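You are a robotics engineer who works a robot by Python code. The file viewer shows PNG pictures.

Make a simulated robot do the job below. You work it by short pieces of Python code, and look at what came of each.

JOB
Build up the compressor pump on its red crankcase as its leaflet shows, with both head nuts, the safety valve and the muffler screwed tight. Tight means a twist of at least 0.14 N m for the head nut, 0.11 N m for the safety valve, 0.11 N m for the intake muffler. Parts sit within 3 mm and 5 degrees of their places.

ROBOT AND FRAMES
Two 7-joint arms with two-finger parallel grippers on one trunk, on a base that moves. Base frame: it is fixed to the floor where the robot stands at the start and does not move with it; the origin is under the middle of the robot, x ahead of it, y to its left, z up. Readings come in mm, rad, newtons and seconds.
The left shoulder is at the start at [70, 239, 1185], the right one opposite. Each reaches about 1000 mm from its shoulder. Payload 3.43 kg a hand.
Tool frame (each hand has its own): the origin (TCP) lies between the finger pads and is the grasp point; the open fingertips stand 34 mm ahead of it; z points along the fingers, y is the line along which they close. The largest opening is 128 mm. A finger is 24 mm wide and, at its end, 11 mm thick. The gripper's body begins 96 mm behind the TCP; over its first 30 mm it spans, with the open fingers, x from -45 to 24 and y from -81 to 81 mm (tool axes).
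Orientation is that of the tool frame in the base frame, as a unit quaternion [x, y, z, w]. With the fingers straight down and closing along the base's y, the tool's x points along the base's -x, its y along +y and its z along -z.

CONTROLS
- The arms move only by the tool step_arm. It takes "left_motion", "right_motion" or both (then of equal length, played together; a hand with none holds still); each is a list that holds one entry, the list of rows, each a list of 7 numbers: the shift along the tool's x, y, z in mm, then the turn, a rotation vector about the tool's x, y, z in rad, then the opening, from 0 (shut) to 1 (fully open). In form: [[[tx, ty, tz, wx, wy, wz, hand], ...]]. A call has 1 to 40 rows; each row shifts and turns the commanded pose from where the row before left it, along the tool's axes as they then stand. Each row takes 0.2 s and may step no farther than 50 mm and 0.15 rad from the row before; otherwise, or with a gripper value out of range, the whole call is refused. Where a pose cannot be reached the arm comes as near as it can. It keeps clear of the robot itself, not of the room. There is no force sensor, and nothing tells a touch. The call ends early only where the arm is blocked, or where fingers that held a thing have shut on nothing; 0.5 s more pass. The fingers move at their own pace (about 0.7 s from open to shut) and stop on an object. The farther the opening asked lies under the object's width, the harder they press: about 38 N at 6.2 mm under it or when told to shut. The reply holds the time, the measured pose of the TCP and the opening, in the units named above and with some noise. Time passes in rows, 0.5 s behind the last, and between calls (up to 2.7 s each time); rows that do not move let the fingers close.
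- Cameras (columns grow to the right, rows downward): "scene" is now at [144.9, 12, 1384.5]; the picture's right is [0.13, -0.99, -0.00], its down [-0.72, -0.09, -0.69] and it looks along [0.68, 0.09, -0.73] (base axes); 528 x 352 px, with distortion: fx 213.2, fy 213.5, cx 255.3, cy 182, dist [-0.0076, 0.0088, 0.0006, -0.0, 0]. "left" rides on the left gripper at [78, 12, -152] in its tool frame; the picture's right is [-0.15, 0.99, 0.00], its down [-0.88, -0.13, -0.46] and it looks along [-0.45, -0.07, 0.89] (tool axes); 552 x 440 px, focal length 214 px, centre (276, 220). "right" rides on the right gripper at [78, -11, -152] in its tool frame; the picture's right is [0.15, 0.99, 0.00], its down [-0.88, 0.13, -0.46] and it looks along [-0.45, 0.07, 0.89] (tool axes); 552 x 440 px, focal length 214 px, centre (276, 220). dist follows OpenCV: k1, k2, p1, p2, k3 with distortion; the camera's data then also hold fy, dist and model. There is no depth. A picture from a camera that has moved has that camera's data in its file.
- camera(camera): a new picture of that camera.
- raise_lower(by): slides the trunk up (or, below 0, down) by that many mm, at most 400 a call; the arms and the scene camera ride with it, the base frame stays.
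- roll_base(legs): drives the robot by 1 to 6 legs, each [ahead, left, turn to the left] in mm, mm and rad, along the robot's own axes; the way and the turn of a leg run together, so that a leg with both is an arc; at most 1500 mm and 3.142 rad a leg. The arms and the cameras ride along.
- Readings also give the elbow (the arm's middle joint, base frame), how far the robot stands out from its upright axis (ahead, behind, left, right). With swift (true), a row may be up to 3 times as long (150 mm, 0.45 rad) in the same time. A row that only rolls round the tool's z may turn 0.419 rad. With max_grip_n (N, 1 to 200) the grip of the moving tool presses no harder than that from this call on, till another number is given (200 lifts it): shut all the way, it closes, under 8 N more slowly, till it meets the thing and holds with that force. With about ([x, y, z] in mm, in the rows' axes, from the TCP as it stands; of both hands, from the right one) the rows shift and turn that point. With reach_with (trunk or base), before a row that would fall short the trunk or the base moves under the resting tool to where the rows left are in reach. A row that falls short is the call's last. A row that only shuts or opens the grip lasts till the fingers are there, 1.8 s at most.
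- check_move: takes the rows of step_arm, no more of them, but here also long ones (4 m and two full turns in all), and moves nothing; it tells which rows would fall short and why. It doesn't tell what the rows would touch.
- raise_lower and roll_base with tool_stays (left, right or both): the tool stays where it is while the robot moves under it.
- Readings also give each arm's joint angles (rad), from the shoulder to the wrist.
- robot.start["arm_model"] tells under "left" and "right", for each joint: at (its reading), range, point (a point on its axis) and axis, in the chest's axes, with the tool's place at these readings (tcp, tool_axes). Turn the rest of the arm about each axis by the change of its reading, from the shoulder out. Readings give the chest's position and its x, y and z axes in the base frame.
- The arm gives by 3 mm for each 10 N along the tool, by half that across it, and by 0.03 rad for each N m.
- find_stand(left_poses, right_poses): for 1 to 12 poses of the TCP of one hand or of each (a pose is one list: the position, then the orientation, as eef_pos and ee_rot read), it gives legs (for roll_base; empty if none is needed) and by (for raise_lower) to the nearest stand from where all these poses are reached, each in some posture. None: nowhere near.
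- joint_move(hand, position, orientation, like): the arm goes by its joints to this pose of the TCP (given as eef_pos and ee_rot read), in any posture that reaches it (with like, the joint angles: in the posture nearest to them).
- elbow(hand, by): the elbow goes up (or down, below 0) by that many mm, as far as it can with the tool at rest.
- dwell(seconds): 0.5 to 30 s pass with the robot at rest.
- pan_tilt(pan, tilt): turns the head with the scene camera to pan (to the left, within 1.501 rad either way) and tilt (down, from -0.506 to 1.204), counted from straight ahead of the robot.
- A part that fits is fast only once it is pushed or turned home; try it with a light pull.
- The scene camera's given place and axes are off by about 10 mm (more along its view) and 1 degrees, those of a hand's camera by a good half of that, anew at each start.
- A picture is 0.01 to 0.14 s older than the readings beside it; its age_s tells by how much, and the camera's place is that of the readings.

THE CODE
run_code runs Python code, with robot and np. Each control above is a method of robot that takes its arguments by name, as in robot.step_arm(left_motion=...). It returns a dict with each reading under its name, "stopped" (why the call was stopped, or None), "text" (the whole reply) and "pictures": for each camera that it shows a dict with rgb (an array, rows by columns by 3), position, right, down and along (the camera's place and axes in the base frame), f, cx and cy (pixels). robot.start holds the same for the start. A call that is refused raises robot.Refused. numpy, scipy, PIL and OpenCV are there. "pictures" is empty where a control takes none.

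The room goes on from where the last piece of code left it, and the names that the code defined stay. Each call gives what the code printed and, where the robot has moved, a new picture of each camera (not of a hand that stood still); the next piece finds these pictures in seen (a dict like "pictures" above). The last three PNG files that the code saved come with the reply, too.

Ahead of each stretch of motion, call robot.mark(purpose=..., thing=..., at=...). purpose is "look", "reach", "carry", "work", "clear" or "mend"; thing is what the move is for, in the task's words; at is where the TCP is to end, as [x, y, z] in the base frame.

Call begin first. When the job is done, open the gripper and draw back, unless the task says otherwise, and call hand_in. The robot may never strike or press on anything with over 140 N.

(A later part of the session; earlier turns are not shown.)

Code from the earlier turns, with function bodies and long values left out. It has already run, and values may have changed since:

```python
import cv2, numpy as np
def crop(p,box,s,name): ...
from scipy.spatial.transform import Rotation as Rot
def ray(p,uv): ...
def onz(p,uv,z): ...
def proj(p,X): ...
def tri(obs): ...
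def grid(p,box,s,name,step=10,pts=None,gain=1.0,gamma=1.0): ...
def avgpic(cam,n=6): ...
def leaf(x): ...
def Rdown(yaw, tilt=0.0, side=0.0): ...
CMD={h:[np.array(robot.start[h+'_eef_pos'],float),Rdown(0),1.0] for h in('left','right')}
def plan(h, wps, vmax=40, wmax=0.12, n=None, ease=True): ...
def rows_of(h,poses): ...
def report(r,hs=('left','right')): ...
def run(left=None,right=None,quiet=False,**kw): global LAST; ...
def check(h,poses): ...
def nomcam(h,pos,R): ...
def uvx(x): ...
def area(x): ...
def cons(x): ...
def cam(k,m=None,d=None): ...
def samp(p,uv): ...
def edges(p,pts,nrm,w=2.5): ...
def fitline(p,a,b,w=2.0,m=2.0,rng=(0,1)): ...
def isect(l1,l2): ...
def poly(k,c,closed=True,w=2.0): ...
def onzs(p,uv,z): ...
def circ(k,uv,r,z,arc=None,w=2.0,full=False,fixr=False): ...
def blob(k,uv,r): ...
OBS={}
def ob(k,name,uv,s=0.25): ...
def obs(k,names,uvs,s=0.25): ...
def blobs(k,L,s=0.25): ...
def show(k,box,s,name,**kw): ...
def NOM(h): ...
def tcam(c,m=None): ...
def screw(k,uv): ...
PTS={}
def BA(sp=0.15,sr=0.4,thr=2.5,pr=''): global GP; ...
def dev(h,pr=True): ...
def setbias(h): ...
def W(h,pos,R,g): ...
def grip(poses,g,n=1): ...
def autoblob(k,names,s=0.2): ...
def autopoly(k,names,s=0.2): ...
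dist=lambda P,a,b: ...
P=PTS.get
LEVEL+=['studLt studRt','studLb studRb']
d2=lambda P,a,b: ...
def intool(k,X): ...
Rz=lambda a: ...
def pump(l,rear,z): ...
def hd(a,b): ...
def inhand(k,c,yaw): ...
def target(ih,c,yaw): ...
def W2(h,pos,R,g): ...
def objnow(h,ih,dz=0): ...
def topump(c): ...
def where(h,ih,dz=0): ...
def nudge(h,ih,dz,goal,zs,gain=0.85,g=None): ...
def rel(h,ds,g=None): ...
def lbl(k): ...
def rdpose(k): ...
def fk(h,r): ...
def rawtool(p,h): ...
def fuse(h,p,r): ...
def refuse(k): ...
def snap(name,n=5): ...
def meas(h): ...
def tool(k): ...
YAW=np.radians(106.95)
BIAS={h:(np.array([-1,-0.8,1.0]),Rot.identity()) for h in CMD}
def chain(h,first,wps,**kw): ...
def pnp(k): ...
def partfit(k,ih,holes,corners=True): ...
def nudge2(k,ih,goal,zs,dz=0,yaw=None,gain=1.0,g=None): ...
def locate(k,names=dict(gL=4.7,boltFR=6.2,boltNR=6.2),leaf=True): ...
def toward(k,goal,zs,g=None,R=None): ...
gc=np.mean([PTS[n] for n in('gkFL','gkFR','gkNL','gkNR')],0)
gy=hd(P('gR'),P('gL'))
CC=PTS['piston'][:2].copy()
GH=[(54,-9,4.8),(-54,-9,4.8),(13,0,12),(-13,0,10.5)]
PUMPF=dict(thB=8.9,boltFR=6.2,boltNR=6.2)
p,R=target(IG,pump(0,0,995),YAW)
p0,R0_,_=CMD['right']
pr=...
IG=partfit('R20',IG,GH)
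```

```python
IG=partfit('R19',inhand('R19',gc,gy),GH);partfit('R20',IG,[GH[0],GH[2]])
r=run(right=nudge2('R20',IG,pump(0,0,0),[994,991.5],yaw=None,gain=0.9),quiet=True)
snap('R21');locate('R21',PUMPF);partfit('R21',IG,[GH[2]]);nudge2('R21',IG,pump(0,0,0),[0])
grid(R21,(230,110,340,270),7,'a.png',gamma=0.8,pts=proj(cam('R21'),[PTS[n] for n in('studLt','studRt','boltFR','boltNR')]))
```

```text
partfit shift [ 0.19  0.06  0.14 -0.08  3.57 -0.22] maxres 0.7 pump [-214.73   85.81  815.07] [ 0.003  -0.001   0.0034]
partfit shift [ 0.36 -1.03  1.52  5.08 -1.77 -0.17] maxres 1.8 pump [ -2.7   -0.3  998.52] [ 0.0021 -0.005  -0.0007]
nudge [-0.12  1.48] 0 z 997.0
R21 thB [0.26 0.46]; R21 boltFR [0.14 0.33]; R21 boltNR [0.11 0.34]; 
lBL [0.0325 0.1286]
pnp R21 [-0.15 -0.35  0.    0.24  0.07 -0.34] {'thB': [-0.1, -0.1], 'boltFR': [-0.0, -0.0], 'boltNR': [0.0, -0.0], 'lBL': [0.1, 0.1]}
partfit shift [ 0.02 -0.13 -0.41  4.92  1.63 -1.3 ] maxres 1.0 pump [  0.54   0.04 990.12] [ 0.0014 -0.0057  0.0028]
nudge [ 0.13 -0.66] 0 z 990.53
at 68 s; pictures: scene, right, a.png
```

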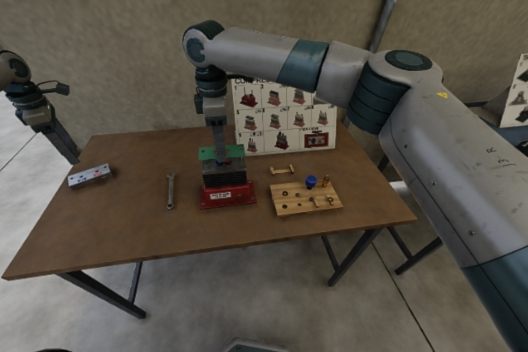

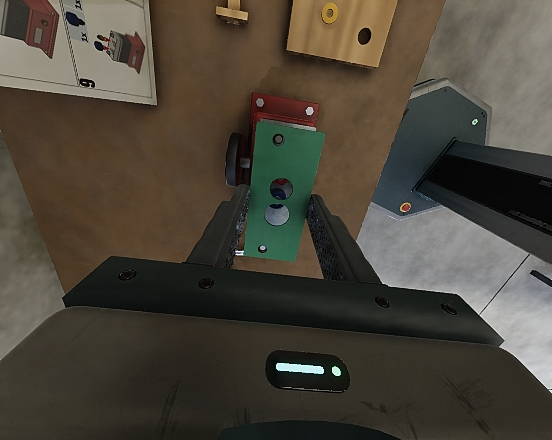

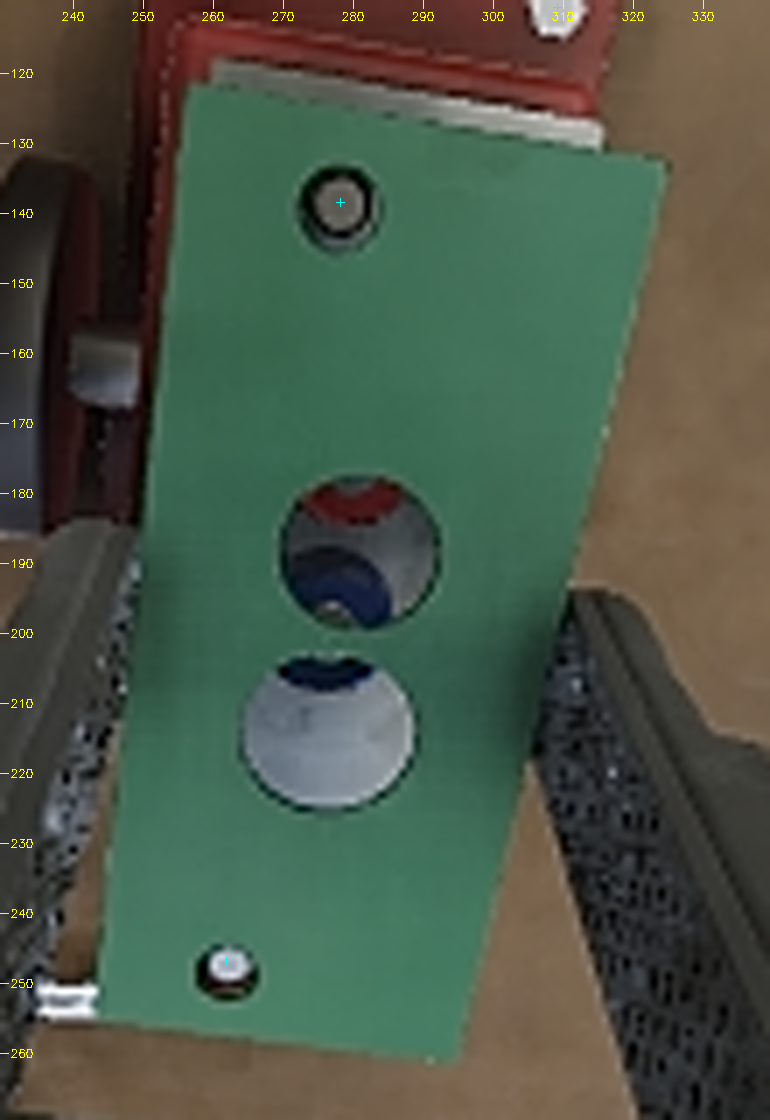

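```python
r=run(right=nudge2('R21',IG,pump(-0.2,0,0),[989,986,981,973,965,959.5]),quiet=True)
snap('R22');locate('R22',PUMPF);partfit('R22',IG,[]);nudge2('R22',IG,pump(-0.6,0,0),[0]);dev('right')
grid(R22,(230,110,340,270),7,'a.png',gamma=0.8,pts=proj(cam('R22'),[PTS[n] for n in('studLt','studRt','boltFR','boltNR')]))
```

```text
nudge [ 0.19 -0.85] 0 z 990.53
R22 thB [-0.4   0.17]; R22 boltFR [-0.24  0.  ]; R22 boltNR [-0.32 -0.04]; 
lBL [-0.0444 -0.1076]
pnp R22 [ 0.25  0.14 -0.26  0.02  0.24 -0.03] {'thB': [0.0, -0.1], 'boltFR': [0.0, 0.0], 'boltNR': [0.1, 0.0], 'lBL': [-0.1, 0.1]}
partfit shift [ 0.28 -0.43  0.45  3.8   1.39 -4.58] maxres 3.2 pump [ -1.2    0.02 959.03] [-0.0009 -0.004   0.0025]
nudge [0.09 0.14] 0 z 958.58
right true [606.02 177.17 987.81] ypr [1.8721 0.0005 0.0023] dev [-1.56 -2.2   1.42] [-0.0006  0.002   0.0025] dev-bias [ 0.34 -1.2  -0.18]
at 70 s; pictures: scene, right, a.png
```

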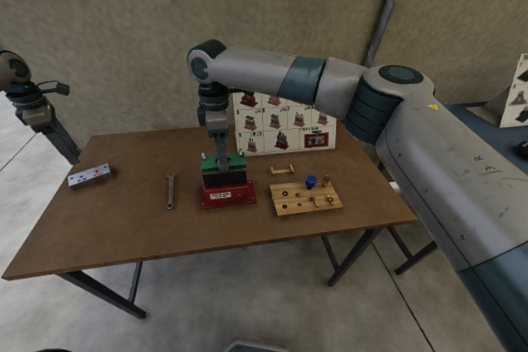

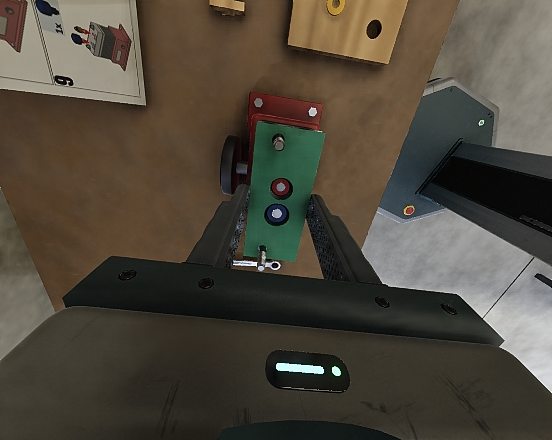

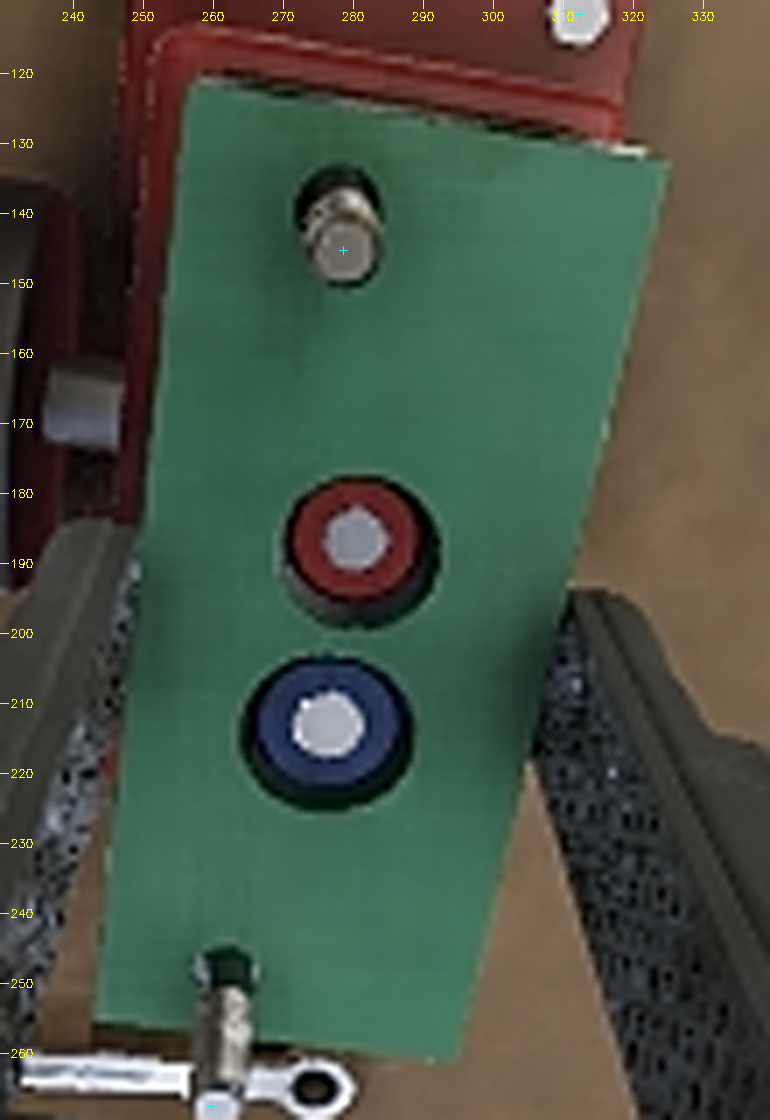

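```python
pr=nudge2('R22',IG,pump(-0.6,0,0),[955,951.5,949.8]);r=run(right=pr,quiet=True);dev('right')
p0,R0_,_=CMD['right'];w=PTS['wash1'];Y0=YAW-np.pi/2
robot.mark(purpose='clear',thing='gasket',at=(p0+[0,0,60]).tolist())
r=run(right=chain('right',[(p0,R0_,0.53)],[(p0+[0,0,62],R0_,0.53)],vmax=25),quiet=True);snap('R23')
hc=np.mean([PTS[n] for n in('hFL','hFR','hNL','hNR')],0);hy=hd(P('hR'),P('hL'));print(hc,hy,[Rz(-hy).apply(P(n)-hc).round(2) for n in('hL','hR','hIn','hOut')])
pr=plan('right',[(p0+[0,-110,55],Rdown(1.4),0.45),W('right',[w[0],w[1]+20,950],Rdown(Y0+0.2),0.3),W('right',[w[0],w[1],875],Rdown(Y0),0.25)],vmax=33)
pL=plan('left',[W('left',[hc[0],hc[1],870],Rdown(hy),0.6),W('left',[hc[0],hc[1],842],Rdown(hy),0.6)],n=len(pr)-1)
robot.mark(purpose='reach',thing='head',at=[hc[0],hc[1],842])
r=run(right=pr,left=grip(pL,0));snap('R24');snap('L10')
locate('R23',PUMPF);partfit('R23',inhand('R23',pump(-0.6,0,947.3),YAW),[])
grid(R23,(230,100,340,260),7,'a.png',gamma=0.8)
```

```text
nudge [0.09 0.14] 0 z 958.58
right true [605.84 177.74 980.09] ypr [ 1.8714 -0.0005  0.0005] dev [-1.82 -1.77  2.49] [0.0009 0.0006 0.0019] dev-bias [ 0.08 -0.77  0.89]
[603.8113 690.8687 825.761 ] 2.3053877814864308 [array([53.95, -8.96, -0.01]), array([-54.03,  -8.96,   0.02]), array([25.01, -0.02,  0.02]), array([-25.12,  -0.01,   0.01])]
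left pos [603.1 691.2 844.3] err [-1.7 -0.5  3.3] roterr [-0.005  0.004  0.002] open 55.8 q [1.44, 1.131, -1.672, 0.993, -1.494, 1.36, -0.977]
right pos [ 616.5 -172.3  876.5] err [-4.1 -3.5  3.1] roterr [-0.001  0.004  0.002] open 31.6 q [1.517, 0.611, -1.674, 1.726, 1.506, -1.445, 0.822]
t 76.3 stopped None chest [3.8, 0.6, 1182.0]
R23 thB [-0.46  0.74]; R23 boltFR [-0.17  0.56]; R23 boltNR [-0.29  0.5 ]; 
lBL [-0.036   0.5565]
pnp R23 [ 0.24 -0.37 -0.41  0.5   0.2   0.14] {'thB': [0.1, -0.0], 'boltFR': [-0.0, -0.0], 'boltNR': [0.0, 0.0], 'lBL': [-0.0, -0.0]}
partfit shift [ 0.17 -0.31 -0.27 -2.76  0.09  2.64] maxres 0.5 pump [ -0.94   0.07 947.03] [0.0026 0.0026 0.0009]
at 76 s; pictures: scene, right, left, a.png
```

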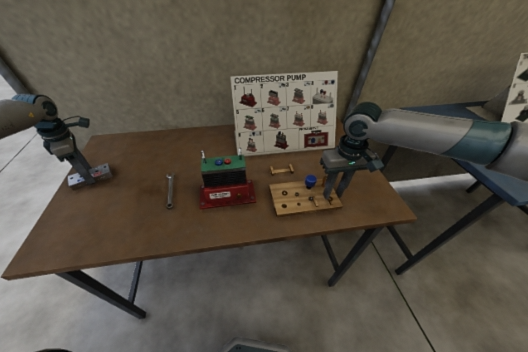

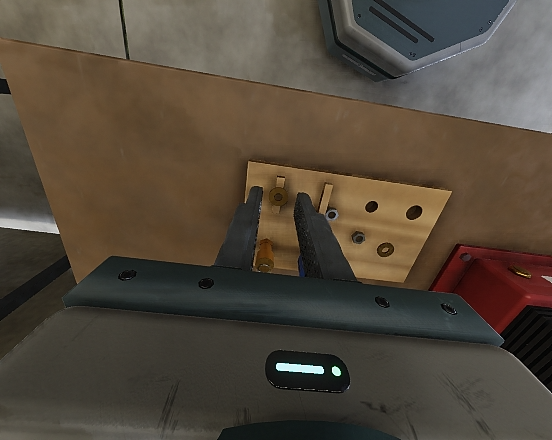

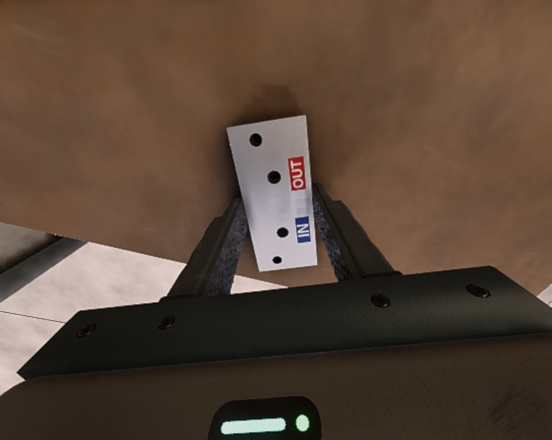

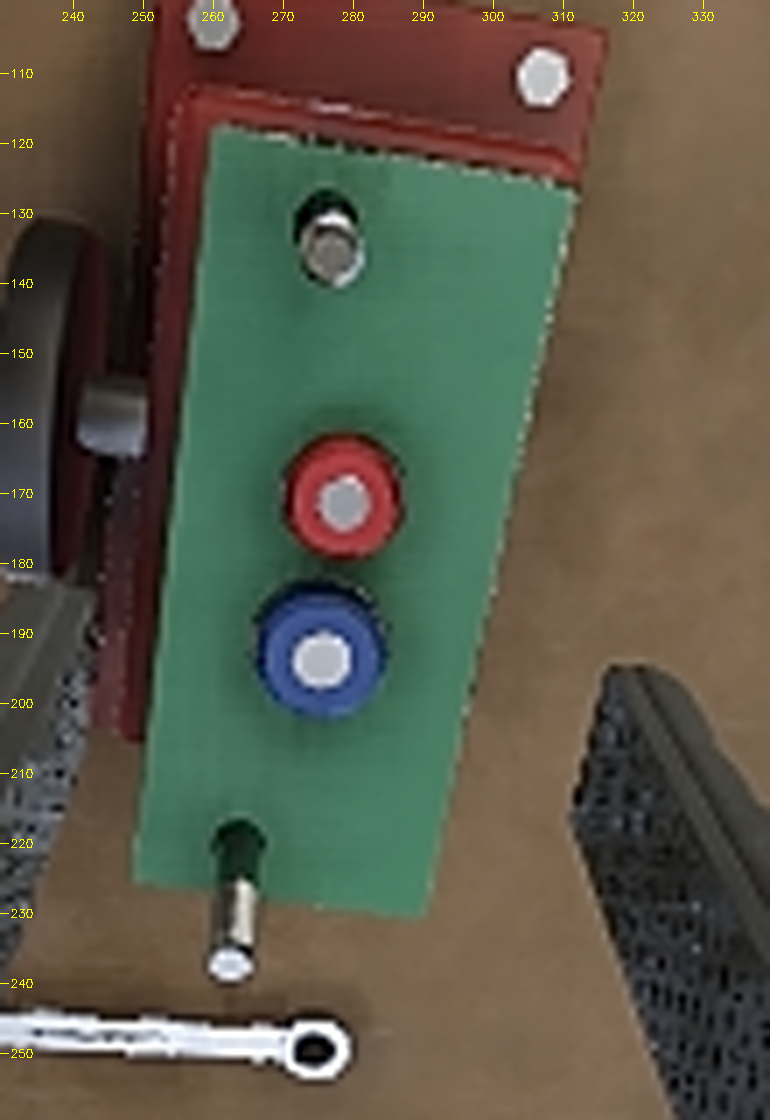

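```python
o=circ('R23',(262.5,237.3),3.1,988.1,w=0.7,full=True);print(topump(o[1]),o[2]);ob('R23','studLt',o[0],0.25)
HH=[(54,-9,4.7),(-54,-9,4.7),(25,0,5.2),(-25,0,5.2)]
IH=partfit('L10',inhand('L10',hc,hy),HH);print(IH[0])
t,R=tool('L10')
for x,y,rr in HH: X=t+R.apply(IH[0]+IH[1].apply([x,y,0]));print(circ('L10',proj(cam('L10'),X),rr,X[2],full=True)[2])
BIAS['left']=(np.array([-0.8,-1.4,1.0]),Rot.identity())
p,R=target(IH,pump(0,0,988+26+7),YAW);p0,R0_,_=CMD['left']
pL=plan('left',[(p0+[0,-5,60],R0_,0),W('left',[600,480,1015],Rdown(2.1),0),W('left',pump(60,0,1062),R,0),W('left',p+[0,0,12],R,0),W('left',p,R,0)],vmax=36)
robot.mark(purpose='carry',thing='head',at=(p-[0,0,48]).tolist())
r=run(left=pL,max_grip_n=200);snap('L11');locate('L11',PUMPF);IH=partfit('L11',IH,HH)
grid(L11,(215,90,335,280),6,'a.png',gamma=0.8,pts=proj(cam('L11'),[PTS[n] for n in('studLt','studRt','boltFR','boltNR')]))
```

```text
[ 54.3262   8.5239 988.1   ] 2.976371308226996
partfit shift [ 0.25  0.05 -0.58 -2.73 -0.6  -0.54] maxres 1.0 pump [492.22 148.16 825.18] [0.4382 0.0024 0.0014]
[ 0.9017 -0.0629 18.8545]
4.196543111864907
4.438150375953565
4.970795108631583
5.113989346034754
left pos [ 606.9  179.1 1036.9] err [ 0.5 -0.  -2. ] roterr [-0.001 -0.    -0.001] open 55.8 q [1.761, 0.635, -1.597, 1.758, -1.405, 1.627, -0.148]
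t 81.6 stopped None chest [6.4, 0.1, 1184.6]
L11 thB [-0.4 -0.2]; L11 boltFR [-0.29 -0.17]; L11 boltNR [-0.32 -0.11]; 
lBL [-0.0263 -0.177 ]
pnp L11 [ 0.32  0.21 -0.09 -0.15  0.1   0.2 ] {'thB': [0.1, 0.0], 'boltFR': [0.0, 0.0], 'boltNR': [0.1, -0.0], 'lBL': [-0.2, 0.1]}
partfit shift [ 0.02  0.02 -0.21 -0.6   1.24  0.06] maxres 0.7 pump [   0.35    1.6  1018.71] [-0.001   0.0006  0.001 ]
at 82 s; pictures: scene, left, a.png
```

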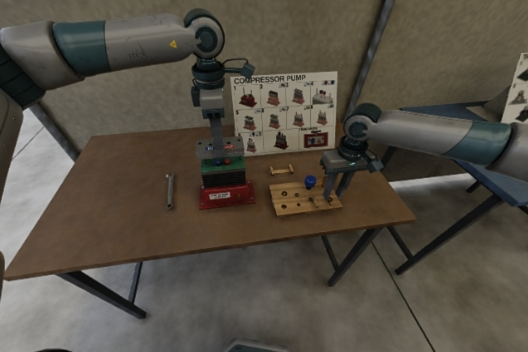

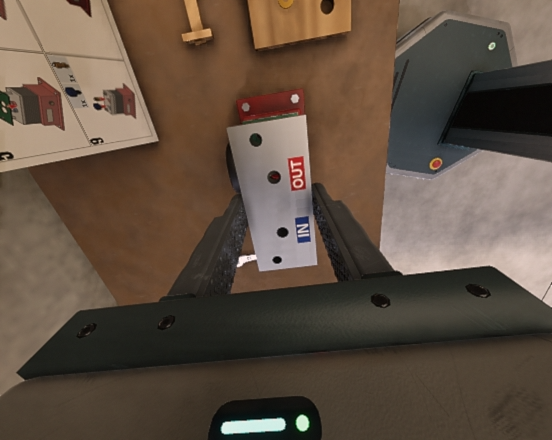

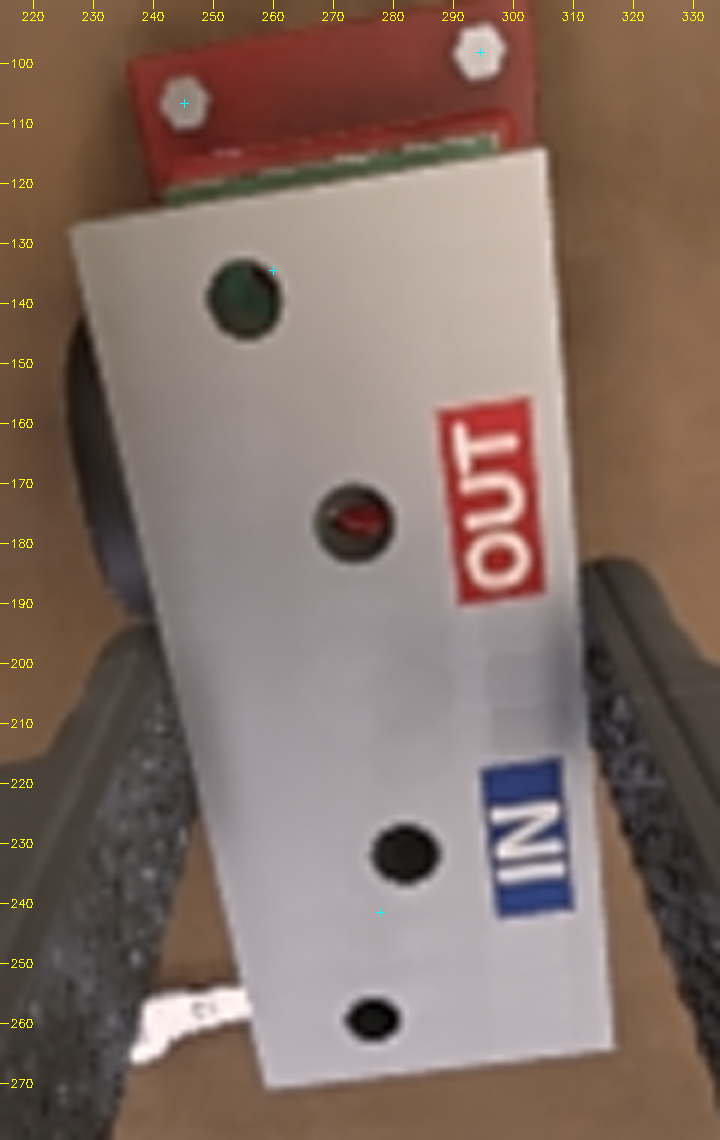

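```python
r=run(left=nudge2('L11',IH,pump(0,-0.15,0),[991,989.8],dz=-26,gain=0.9),quiet=True)
snap('L12');locate('L12',PUMPF);IH=partfit('L12',IH,HH);dev('left')
```

```text
nudge [-1.4  -0.74] 0 z 992.71
L12 thB [-0.38  0.59]; L12 boltFR [-0.11  0.44]; L12 boltNR [-0.24  0.52]; 
lBL [0.1976 0.3792]
pnp L12 [ 0.2  -0.27 -0.37  0.34 -0.03  0.25] {'thB': [0.1, 0.1], 'boltFR': [-0.0, -0.0], 'boltNR': [0.1, -0.1], 'lBL': [-0.2, -0.0]}
partfit shift [-0.01  0.   -0.03  0.01  1.15  0.11] maxres 0.8 pump [   0.24   -0.43 1016.42] [-0.0014  0.      0.002 ]
left true [ 605.25  178.29 1035.34] ypr [ 1.8683 -0.002   0.0048] dev [ 0.22 -0.1  -0.61] [ 0.0003 -0.0005 -0.0014] dev-bias [ 1.02  1.3  -1.61]
at 82 s; pictures: scene
```

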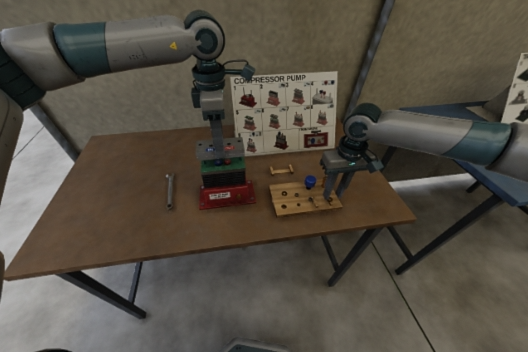

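```python
r=run(left=nudge2('L12',IH,pump(0,-0.15,0),[988.5,986,983],dz=-26,gain=0.7),quiet=True)
snap('L13');locate('L13',PUMPF);partfit('L13',IH,HH[2:]);dev('left')
```

```text
nudge [ 0.27 -0.09] 0 z 990.42
L13 thB [0.09 0.2 ]; L13 boltFR [0.21 0.28]; L13 boltNR [0.11 0.28]; 
lBL [0.4988 0.2719]
pnp L13 [-0.15 -0.16 -0.18  0.14 -0.39  0.16] {'thB': [0.0, 0.1], 'boltFR': [-0.0, -0.1], 'boltNR': [0.0, -0.1], 'lBL': [-0.2, -0.1]}
partfit shift [ 0.03 -0.08  0.18  0.61  0.5   0.1 ] maxres 0.8 pump [  -0.15    0.05 1009.71] [-0.0007 -0.0002  0.0027]
left true [ 605.42  177.88 1028.54] ypr [ 1.869  -0.0014  0.0056] dev [ 0.12 -0.41  0.02] [-0.0005  0.     -0.0007] dev-bias [ 0.92  0.99 -0.98]
at 83 s; pictures: scene, left
```

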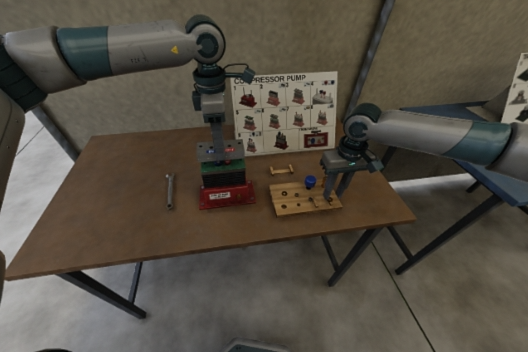

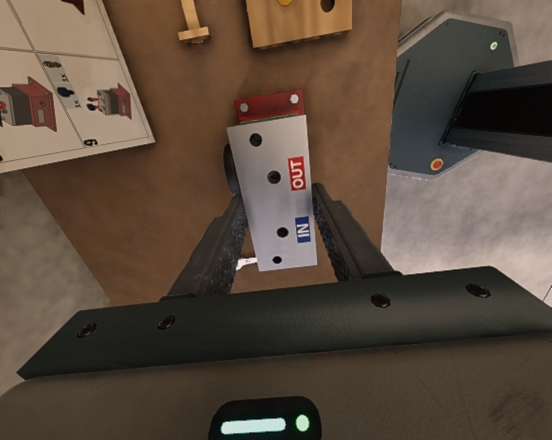

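```python
robot.mark(purpose='work',thing='head',at=[605.5,177.8,991])
r=run(left=nudge2('L13',IH,pump(-0.2,-0.1,0),[976,966,958,953,949,945,942],dz=-26,gain=0.7),quiet=True)
snap('L14');locate('L14',dict(boltFR=6.2,boltNR=6.2));IH2=partfit('L14',IH,HH[2:]);dev('left');snap('S14')
grid(L14,(215,90,335,280),6,'a.png',gamma=0.8,pts=proj(cam('L14'),[PTS[n] for n in('studLt','studRt','boltFR','boltNR')]))
grid(S14,(185,120,265,200),12,'b.png',gamma=0.6)
```

```text
nudge [-0.03 -0.1 ] 0 z 983.53
L14 boltFR [-0.16 -0.46]; L14 boltNR [-0.14 -0.56]; 
lBL [ 0.1821 -0.2905]
pnp L14 [ 0.11  0.47 -0.   -0.32 -0.13  0.17] {'boltFR': [0.1, 0.0], 'boltNR': [0.1, 0.1], 'lBL': [-0.2, -0.1]}
partfit shift [ 0.05 -0.06  0.18  2.65 -3.4   0.2 ] maxres 1.0 pump [ -0.26  -0.99 973.02] [ 0.0036  0.0001 -0.0049]
left true [604.77 176.79 991.69] ypr [1.8732 0.0002 0.0022] dev [-0.49 -1.4   4.7 ] [-0.001  -0.0037  0.0035] dev-bias [ 0.31 -0.    3.7 ]
at 85 s; pictures: scene, left, a.png, b.png
```

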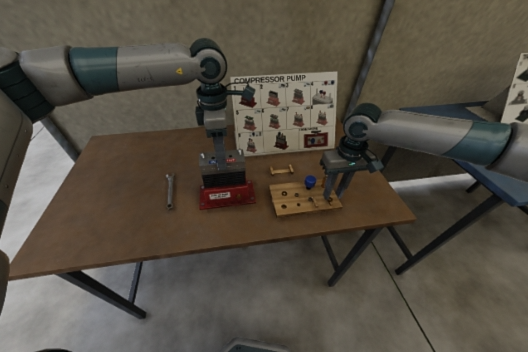

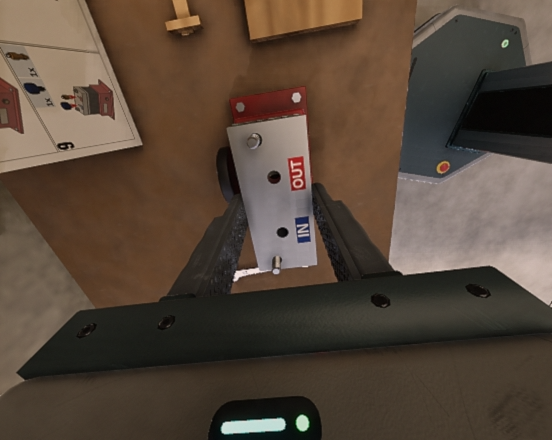

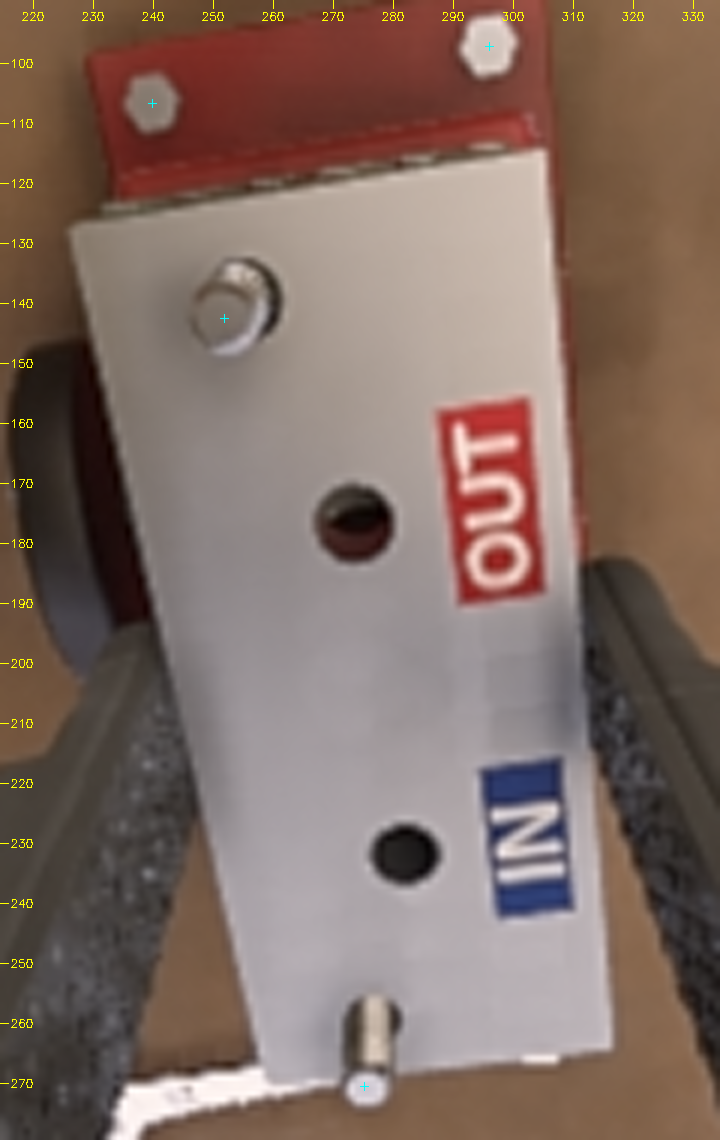

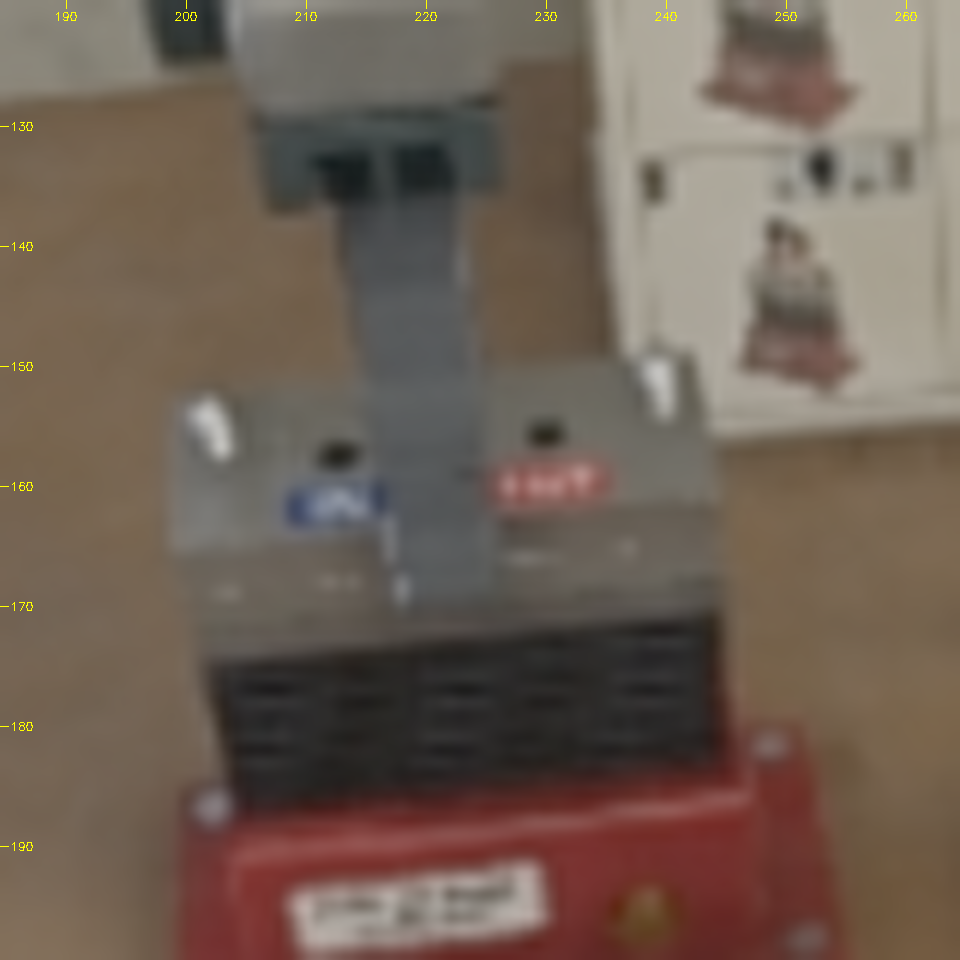

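```python
for n,uv in(('studRt',(251.5,142)),('studLt',(275.3,271))):
    o=circ('L14',uv,3.1,988.1,w=0.7,full=True);print(n,topump(o[1]),o[2:])
def campose(c,yaw,tilt,h='L'):
    R=Rdown(yaw,tilt);return np.array(c)-R.apply(tcam(h)['position']),R
a=np.radians(-33);pP,RP=campose([CC[0]-335*np.cos(a),CC[1]-335*np.sin(a),1095],a,1.0);print(pP)
p0,R0_,_=CMD['left']
pL=chain('left',[(p0+[0,0,4],R0_,0),(p0+[0,0,4],R0_,0.56)],[(p0+[0,0,50],R0_,0.56),([520,285,1085],Rdown(0.9,0.1),0.6),(pP,RP,0.6)],wmax=0.125)
check('left',pL)
locate('R24',dict(thB=8.9,thR=6.9,nut2=4,wash1=10,boltNR=6.2),False);print(tool('R24')[0]-PTS['wash1'])
grid(R24,(235,150,440,285),6,'a.png',gamma=0.8,pts=proj(cam('R24'),[PTS[n] for n in('thB','thR','wash1','wash2','nut1','nut2')]))
print(circ('R15',proj(cam('R15'),PTS['wash1']),4.3,824,full=True))
```

```text
studRt [-54.8091   8.9905 988.1   ] (np.float64(3.3774725852797034), np.float64(0.22262419586411442))
studLt [ 54.6054   8.9015 988.1   ] (np.float64(3.005184729197692), np.float64(0.07251135355463112))
[ 453.9213  264.849  1075.7112]
left 28 left hand would fall short: row 20, 21, 22, 23, 24, 25, 26, 27, 28 (row 20: joint 4 at its end (1 is at the shoulder); short by 6.0 mm and 0.087 rad; the last pose is in reach with the trunk moved by -200.0 mm; with reach_with the robot looks for a place from which the rows are in reach)
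R24 thB [-0.28 -0.25]; R24 thR [-0.41 -0.26]; R24 nut2 [-0.41 -0.29]; R24 wash1 [-0.65 -0.79]; R24 boltNR [-0.08 -0.39]; 
pnp R24 [ 0.54  0.39  0.33 -0.15  0.03 -0.06] {'thB': [-0.0, -0.1], 'thR': [0.1, -0.1], 'nut2': [0.0, -0.1], 'wash1': [0.1, 0.3], 'boltNR': [-0.1, 0.1]}
[-1.7971 -1.0209 52.7923]
(array([301.3818,  68.7978]), array([ 618.6437, -169.776 ,  824.    ]), np.float64(4.377226614786264), np.float64(0.054369566346945675))
at 85 s; pictures: scene, a.png
```

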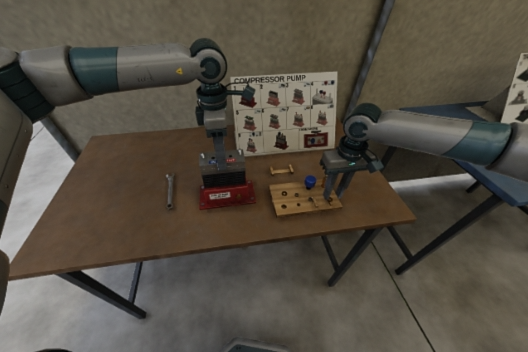

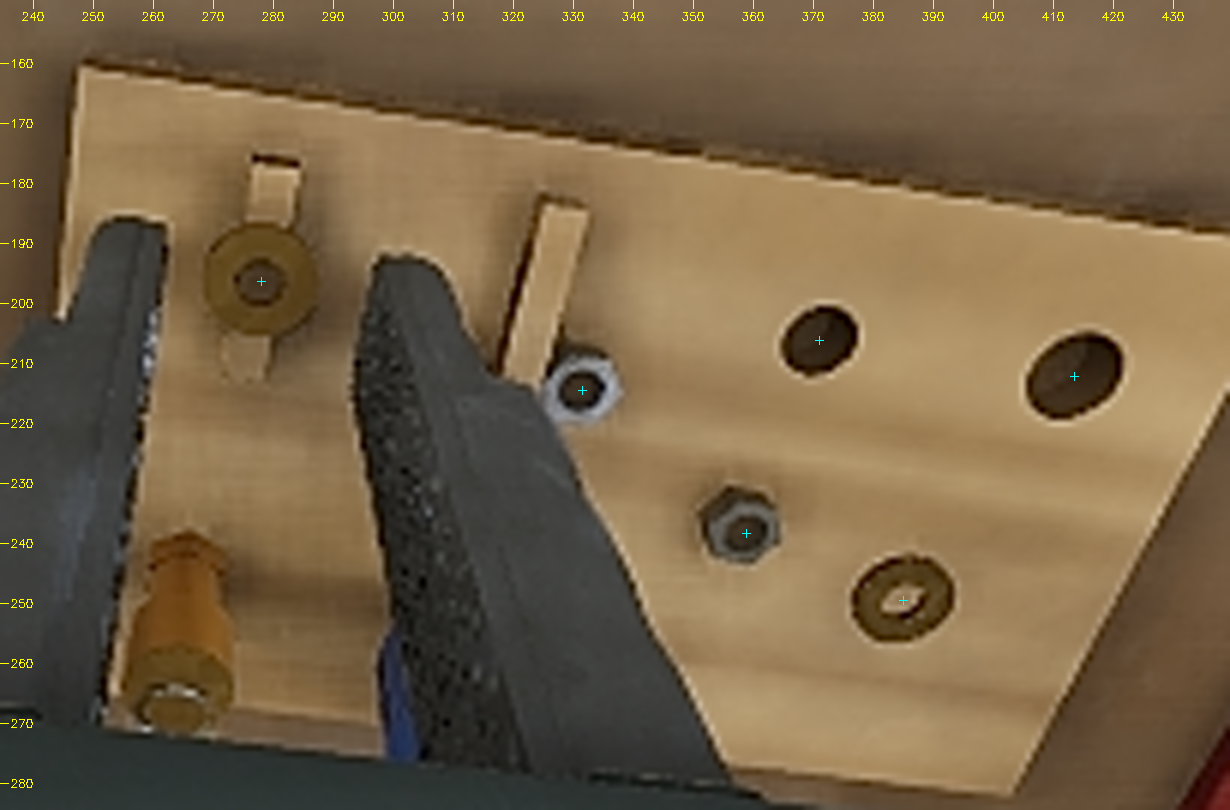

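```python
a=np.radians(72);pP,RP=campose([CC[0]+255*np.cos(a),CC[1]+255*np.sin(a),1100],a,-1.15);print(pP)
q=tcam('L');q=dict(q,position=pP+RP.apply(q['position']),**{k:RP.apply(q[k]) for k in('right','down','along')})
print(proj(q,[PTS['studLt'],PTS['studRt'],pump(25,0,973),pump(25,0,1050),pump(-25,0,1050),PTS['boltFL']]))
pL=chain('left',[(p0+[0,0,4],R0_,0),(p0+[0,0,4],R0_,0.56)],[(p0+[0,0,48],R0_,0.56),([615,285,1040],Rdown(1.7,-0.3),0.56),(pP,RP,0.56)],wmax=0.12)
check('left',pL);print([topump(p+R.apply([0,0,34])).round().tolist() for p,R,g in pL])
```

```text
[661.1734 318.1561 976.9206]
[[302.5694 128.3664]
 [245.2424 101.5293]
 [291.7263 129.5249]
 [284.6926  45.5256]
 [252.8799  40.4128]
 [306.208  252.9019]]
left 16 every row is in reach
[[1.0, -0.0, 957.0], [1.0, -0.0, 957.0], [1.0, -0.0, 994.0], [5.0, 2.0, 1003.0], [34.0, 13.0, 1005.0], [72.0, 29.0, 1006.0], [91.0, 39.0, 1008.0], [94.0, 43.0, 1008.0], [97.0, 48.0, 1006.0], [98.0, 52.0, 1003.0], [99.0, 56.0, 999.0], [99.0, 60.0, 993.0], [98.0, 64.0, 986.0], [97.0, 68.0, 979.0], [95.0, 72.0, 971.0], [94.0, 76.0, 963.0]]
at 85 s; pictures: scene
```

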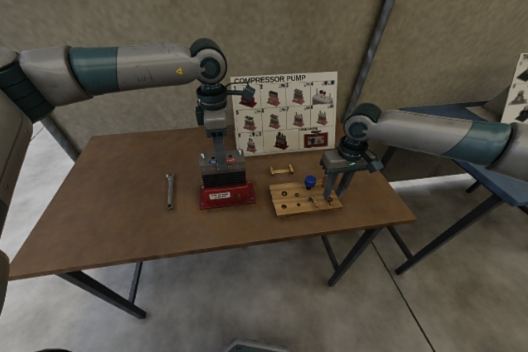

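```python
a=np.radians(74);pP,RP=campose([CC[0]+280*np.cos(a),CC[1]+280*np.sin(a),1105],a,-1.12)
pL=chain('left',[(p0+[0,0,4],R0_,0),(p0+[0,0,4],R0_,0.56)],[(p0+[0,0,52],R0_,0.56),([615,300,1048],Rdown(1.7,-0.3),0.56),(pP,RP,0.56)],wmax=0.12,vmax=33)
robot.mark(purpose='clear',thing='head',at=pP.tolist())
run(left=pL)
w=PTS['wash1']
robot.mark(purpose='reach',thing='washer',at=[w[0],w[1],854])
r=run(right=grip(toward('R24',w,[866,858,854]),0));snap('R25');snap('L15')
locate('R25',dict(thB=8.9,thR=6.9,nut2=4),False);print(tool('R25')[0]-w)
o=circ('R25',proj(cam('R25'),w),4.4,824,full=True,w=1.2);print(o,intool('R25',o[1]))
o=circ('R25',proj(cam('R25'),w),10,824,full=True,w=1.2,arc=[(30,150)],fixr=True);print(o,intool('R25',o[1]))
grid(R25,(245,170,315,240),12,'a.png',gamma=0.7,pts=proj(cam('R25'),w))
grid(L15,(200,50,360,290),5,'b.png',gamma=0.8,pts=proj(cam('L15'),[PTS[n] for n in('studLt','studRt','boltFL','boltNL','boltFR')]))
```

```text
left pos [662.8 349.1 978.5] err [-1.3  1.5 -0.4] roterr [-0.001  0.004 -0.001] open 72.0 q [1.286, 0.805, -1.243, 0.85, -0.698, 1.784, -1.724]
t 89.3 stopped None chest [5.7, 1.6, 1183.9]
toward [1.8  1.02] 876.79
right pos [ 618.6 -170.2  852.2] err [-3.8 -2.4  1.6] roterr [-0.003  0.004  0.002] open 18.8 q [1.477, 0.599, -1.684, 1.703, 1.47, -1.419, 0.819]
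t 91.4 stopped None chest [5.8, 1.7, 1183.8]
R25 thB [ 0.68 -0.35]; R25 thR [ 0.5  -0.26]; R25 nut2 [ 0.27 -0.3 ]; 
pnp R25 [-0.25  0.26  0.3  -0.17 -0.26  0.04] {'thB': [-0.2, 0.1], 'thR': [-0.0, -0.0], 'nut2': [0.1, 0.0]}
[ 0.8509  0.2955 28.2429]
(array([278.3084, 203.3116]), array([ 619.3691, -169.6731,  824.    ]), np.float64(4.358432155010402), np.float64(0.06320868920431666)) [ 0.0909 -0.0788 28.2408]
(array([278.3044, 203.2991]), array([ 619.3595, -169.682 ,  824.    ]), np.float64(10.0), np.float64(0.07882899182946002)) [ 0.1026 -0.0845 28.2409]
at 91 s; pictures: scene, right, left, a.png, b.png
```

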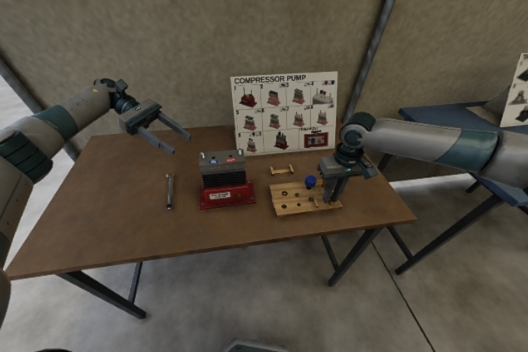

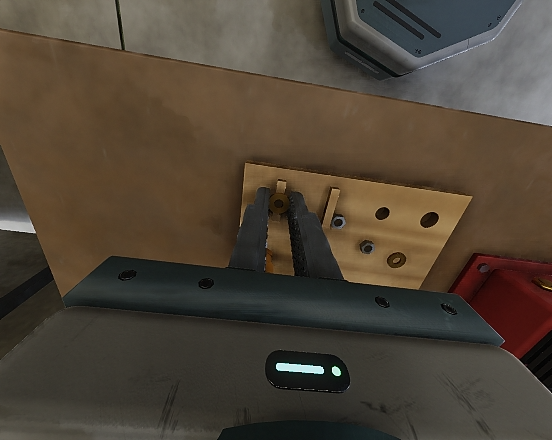

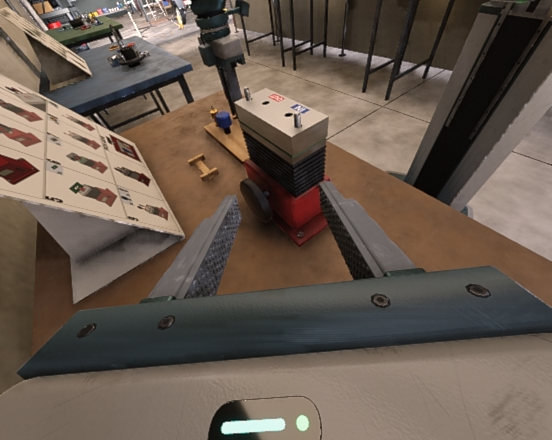

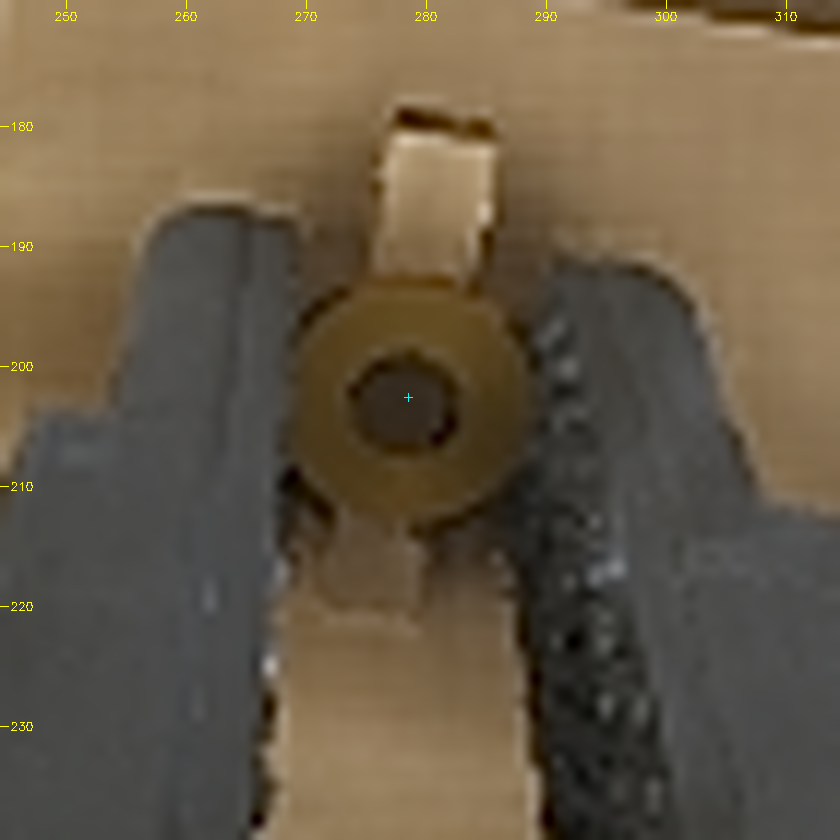

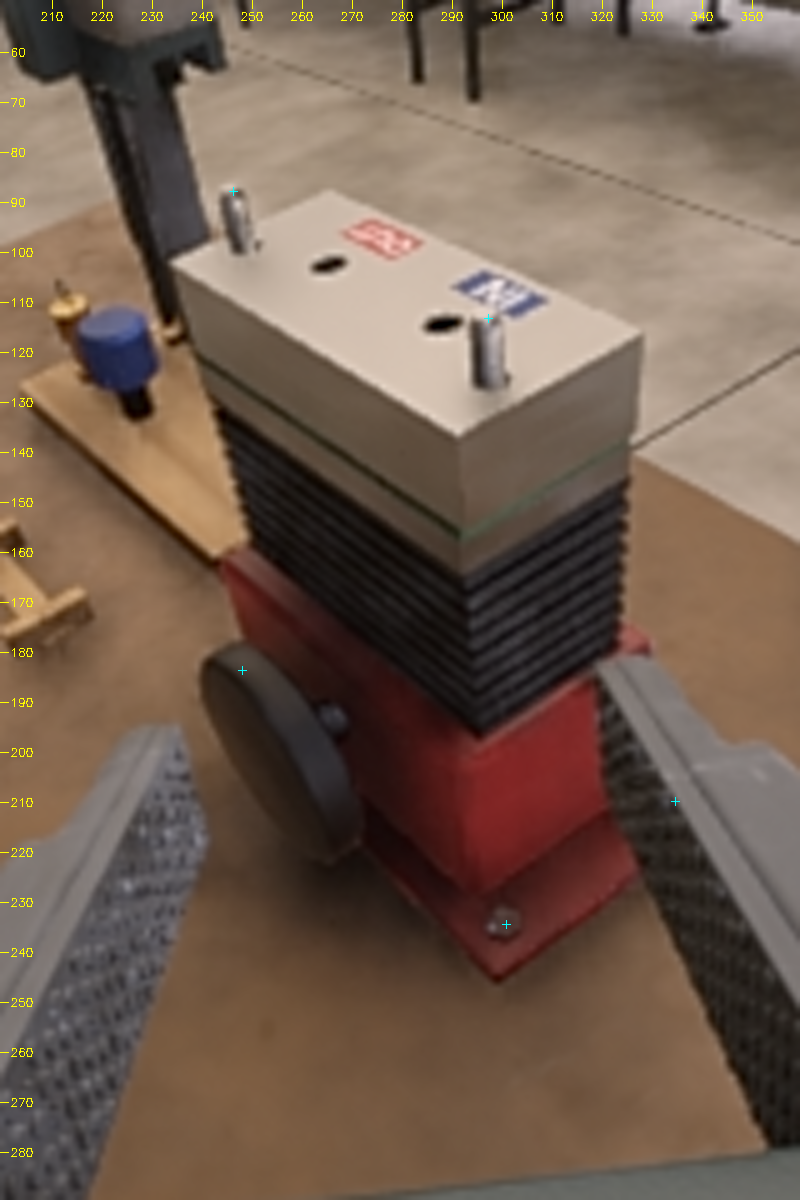

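```python
uvw=o[0];IW=(intool('R25',o[1]),tool('R25')[1].inv()*Rz(YAW))
p0,R0_,_=CMD['right'];s=PTS['studRt']
BIAS['right']=(np.array([-2.2,-1.6,1.6]),Rot.from_rotvec([0.0,0.002,0.0]))
pr=plan('right',[(p0+[0,3,70],R0_,0),W('right',[625,20,1030],Rdown(Y0),0),W('right',[s[0],s[1]-3,1038],Rdown(Y0),0),W('right',[s[0],s[1],1025],Rdown(Y0),0)],vmax=33)
robot.mark(purpose='carry',thing='washer',at=[s[0],s[1],1007])
r=run(right=pr);snap('R26');snap('L16')
grid(R26,(230,150,420,260),7,'a.png',gamma=0.8,pts=proj(cam('R26'),[PTS[n] for n in('studLt','studRt','boltNL','boltNR')]))
```

```text
right pos [ 628.9  128.7 1025.4] err [-3.5 -0.8  2. ] roterr [0.002 0.    0.003] open 18.8 q [1.712, -0.045, -1.569, 1.223, 1.702, -1.607, 0.972]
t 94.9 stopped None chest [5.9, 2.4, 1184.1]
at 95 s; pictures: scene, right, a.png
```

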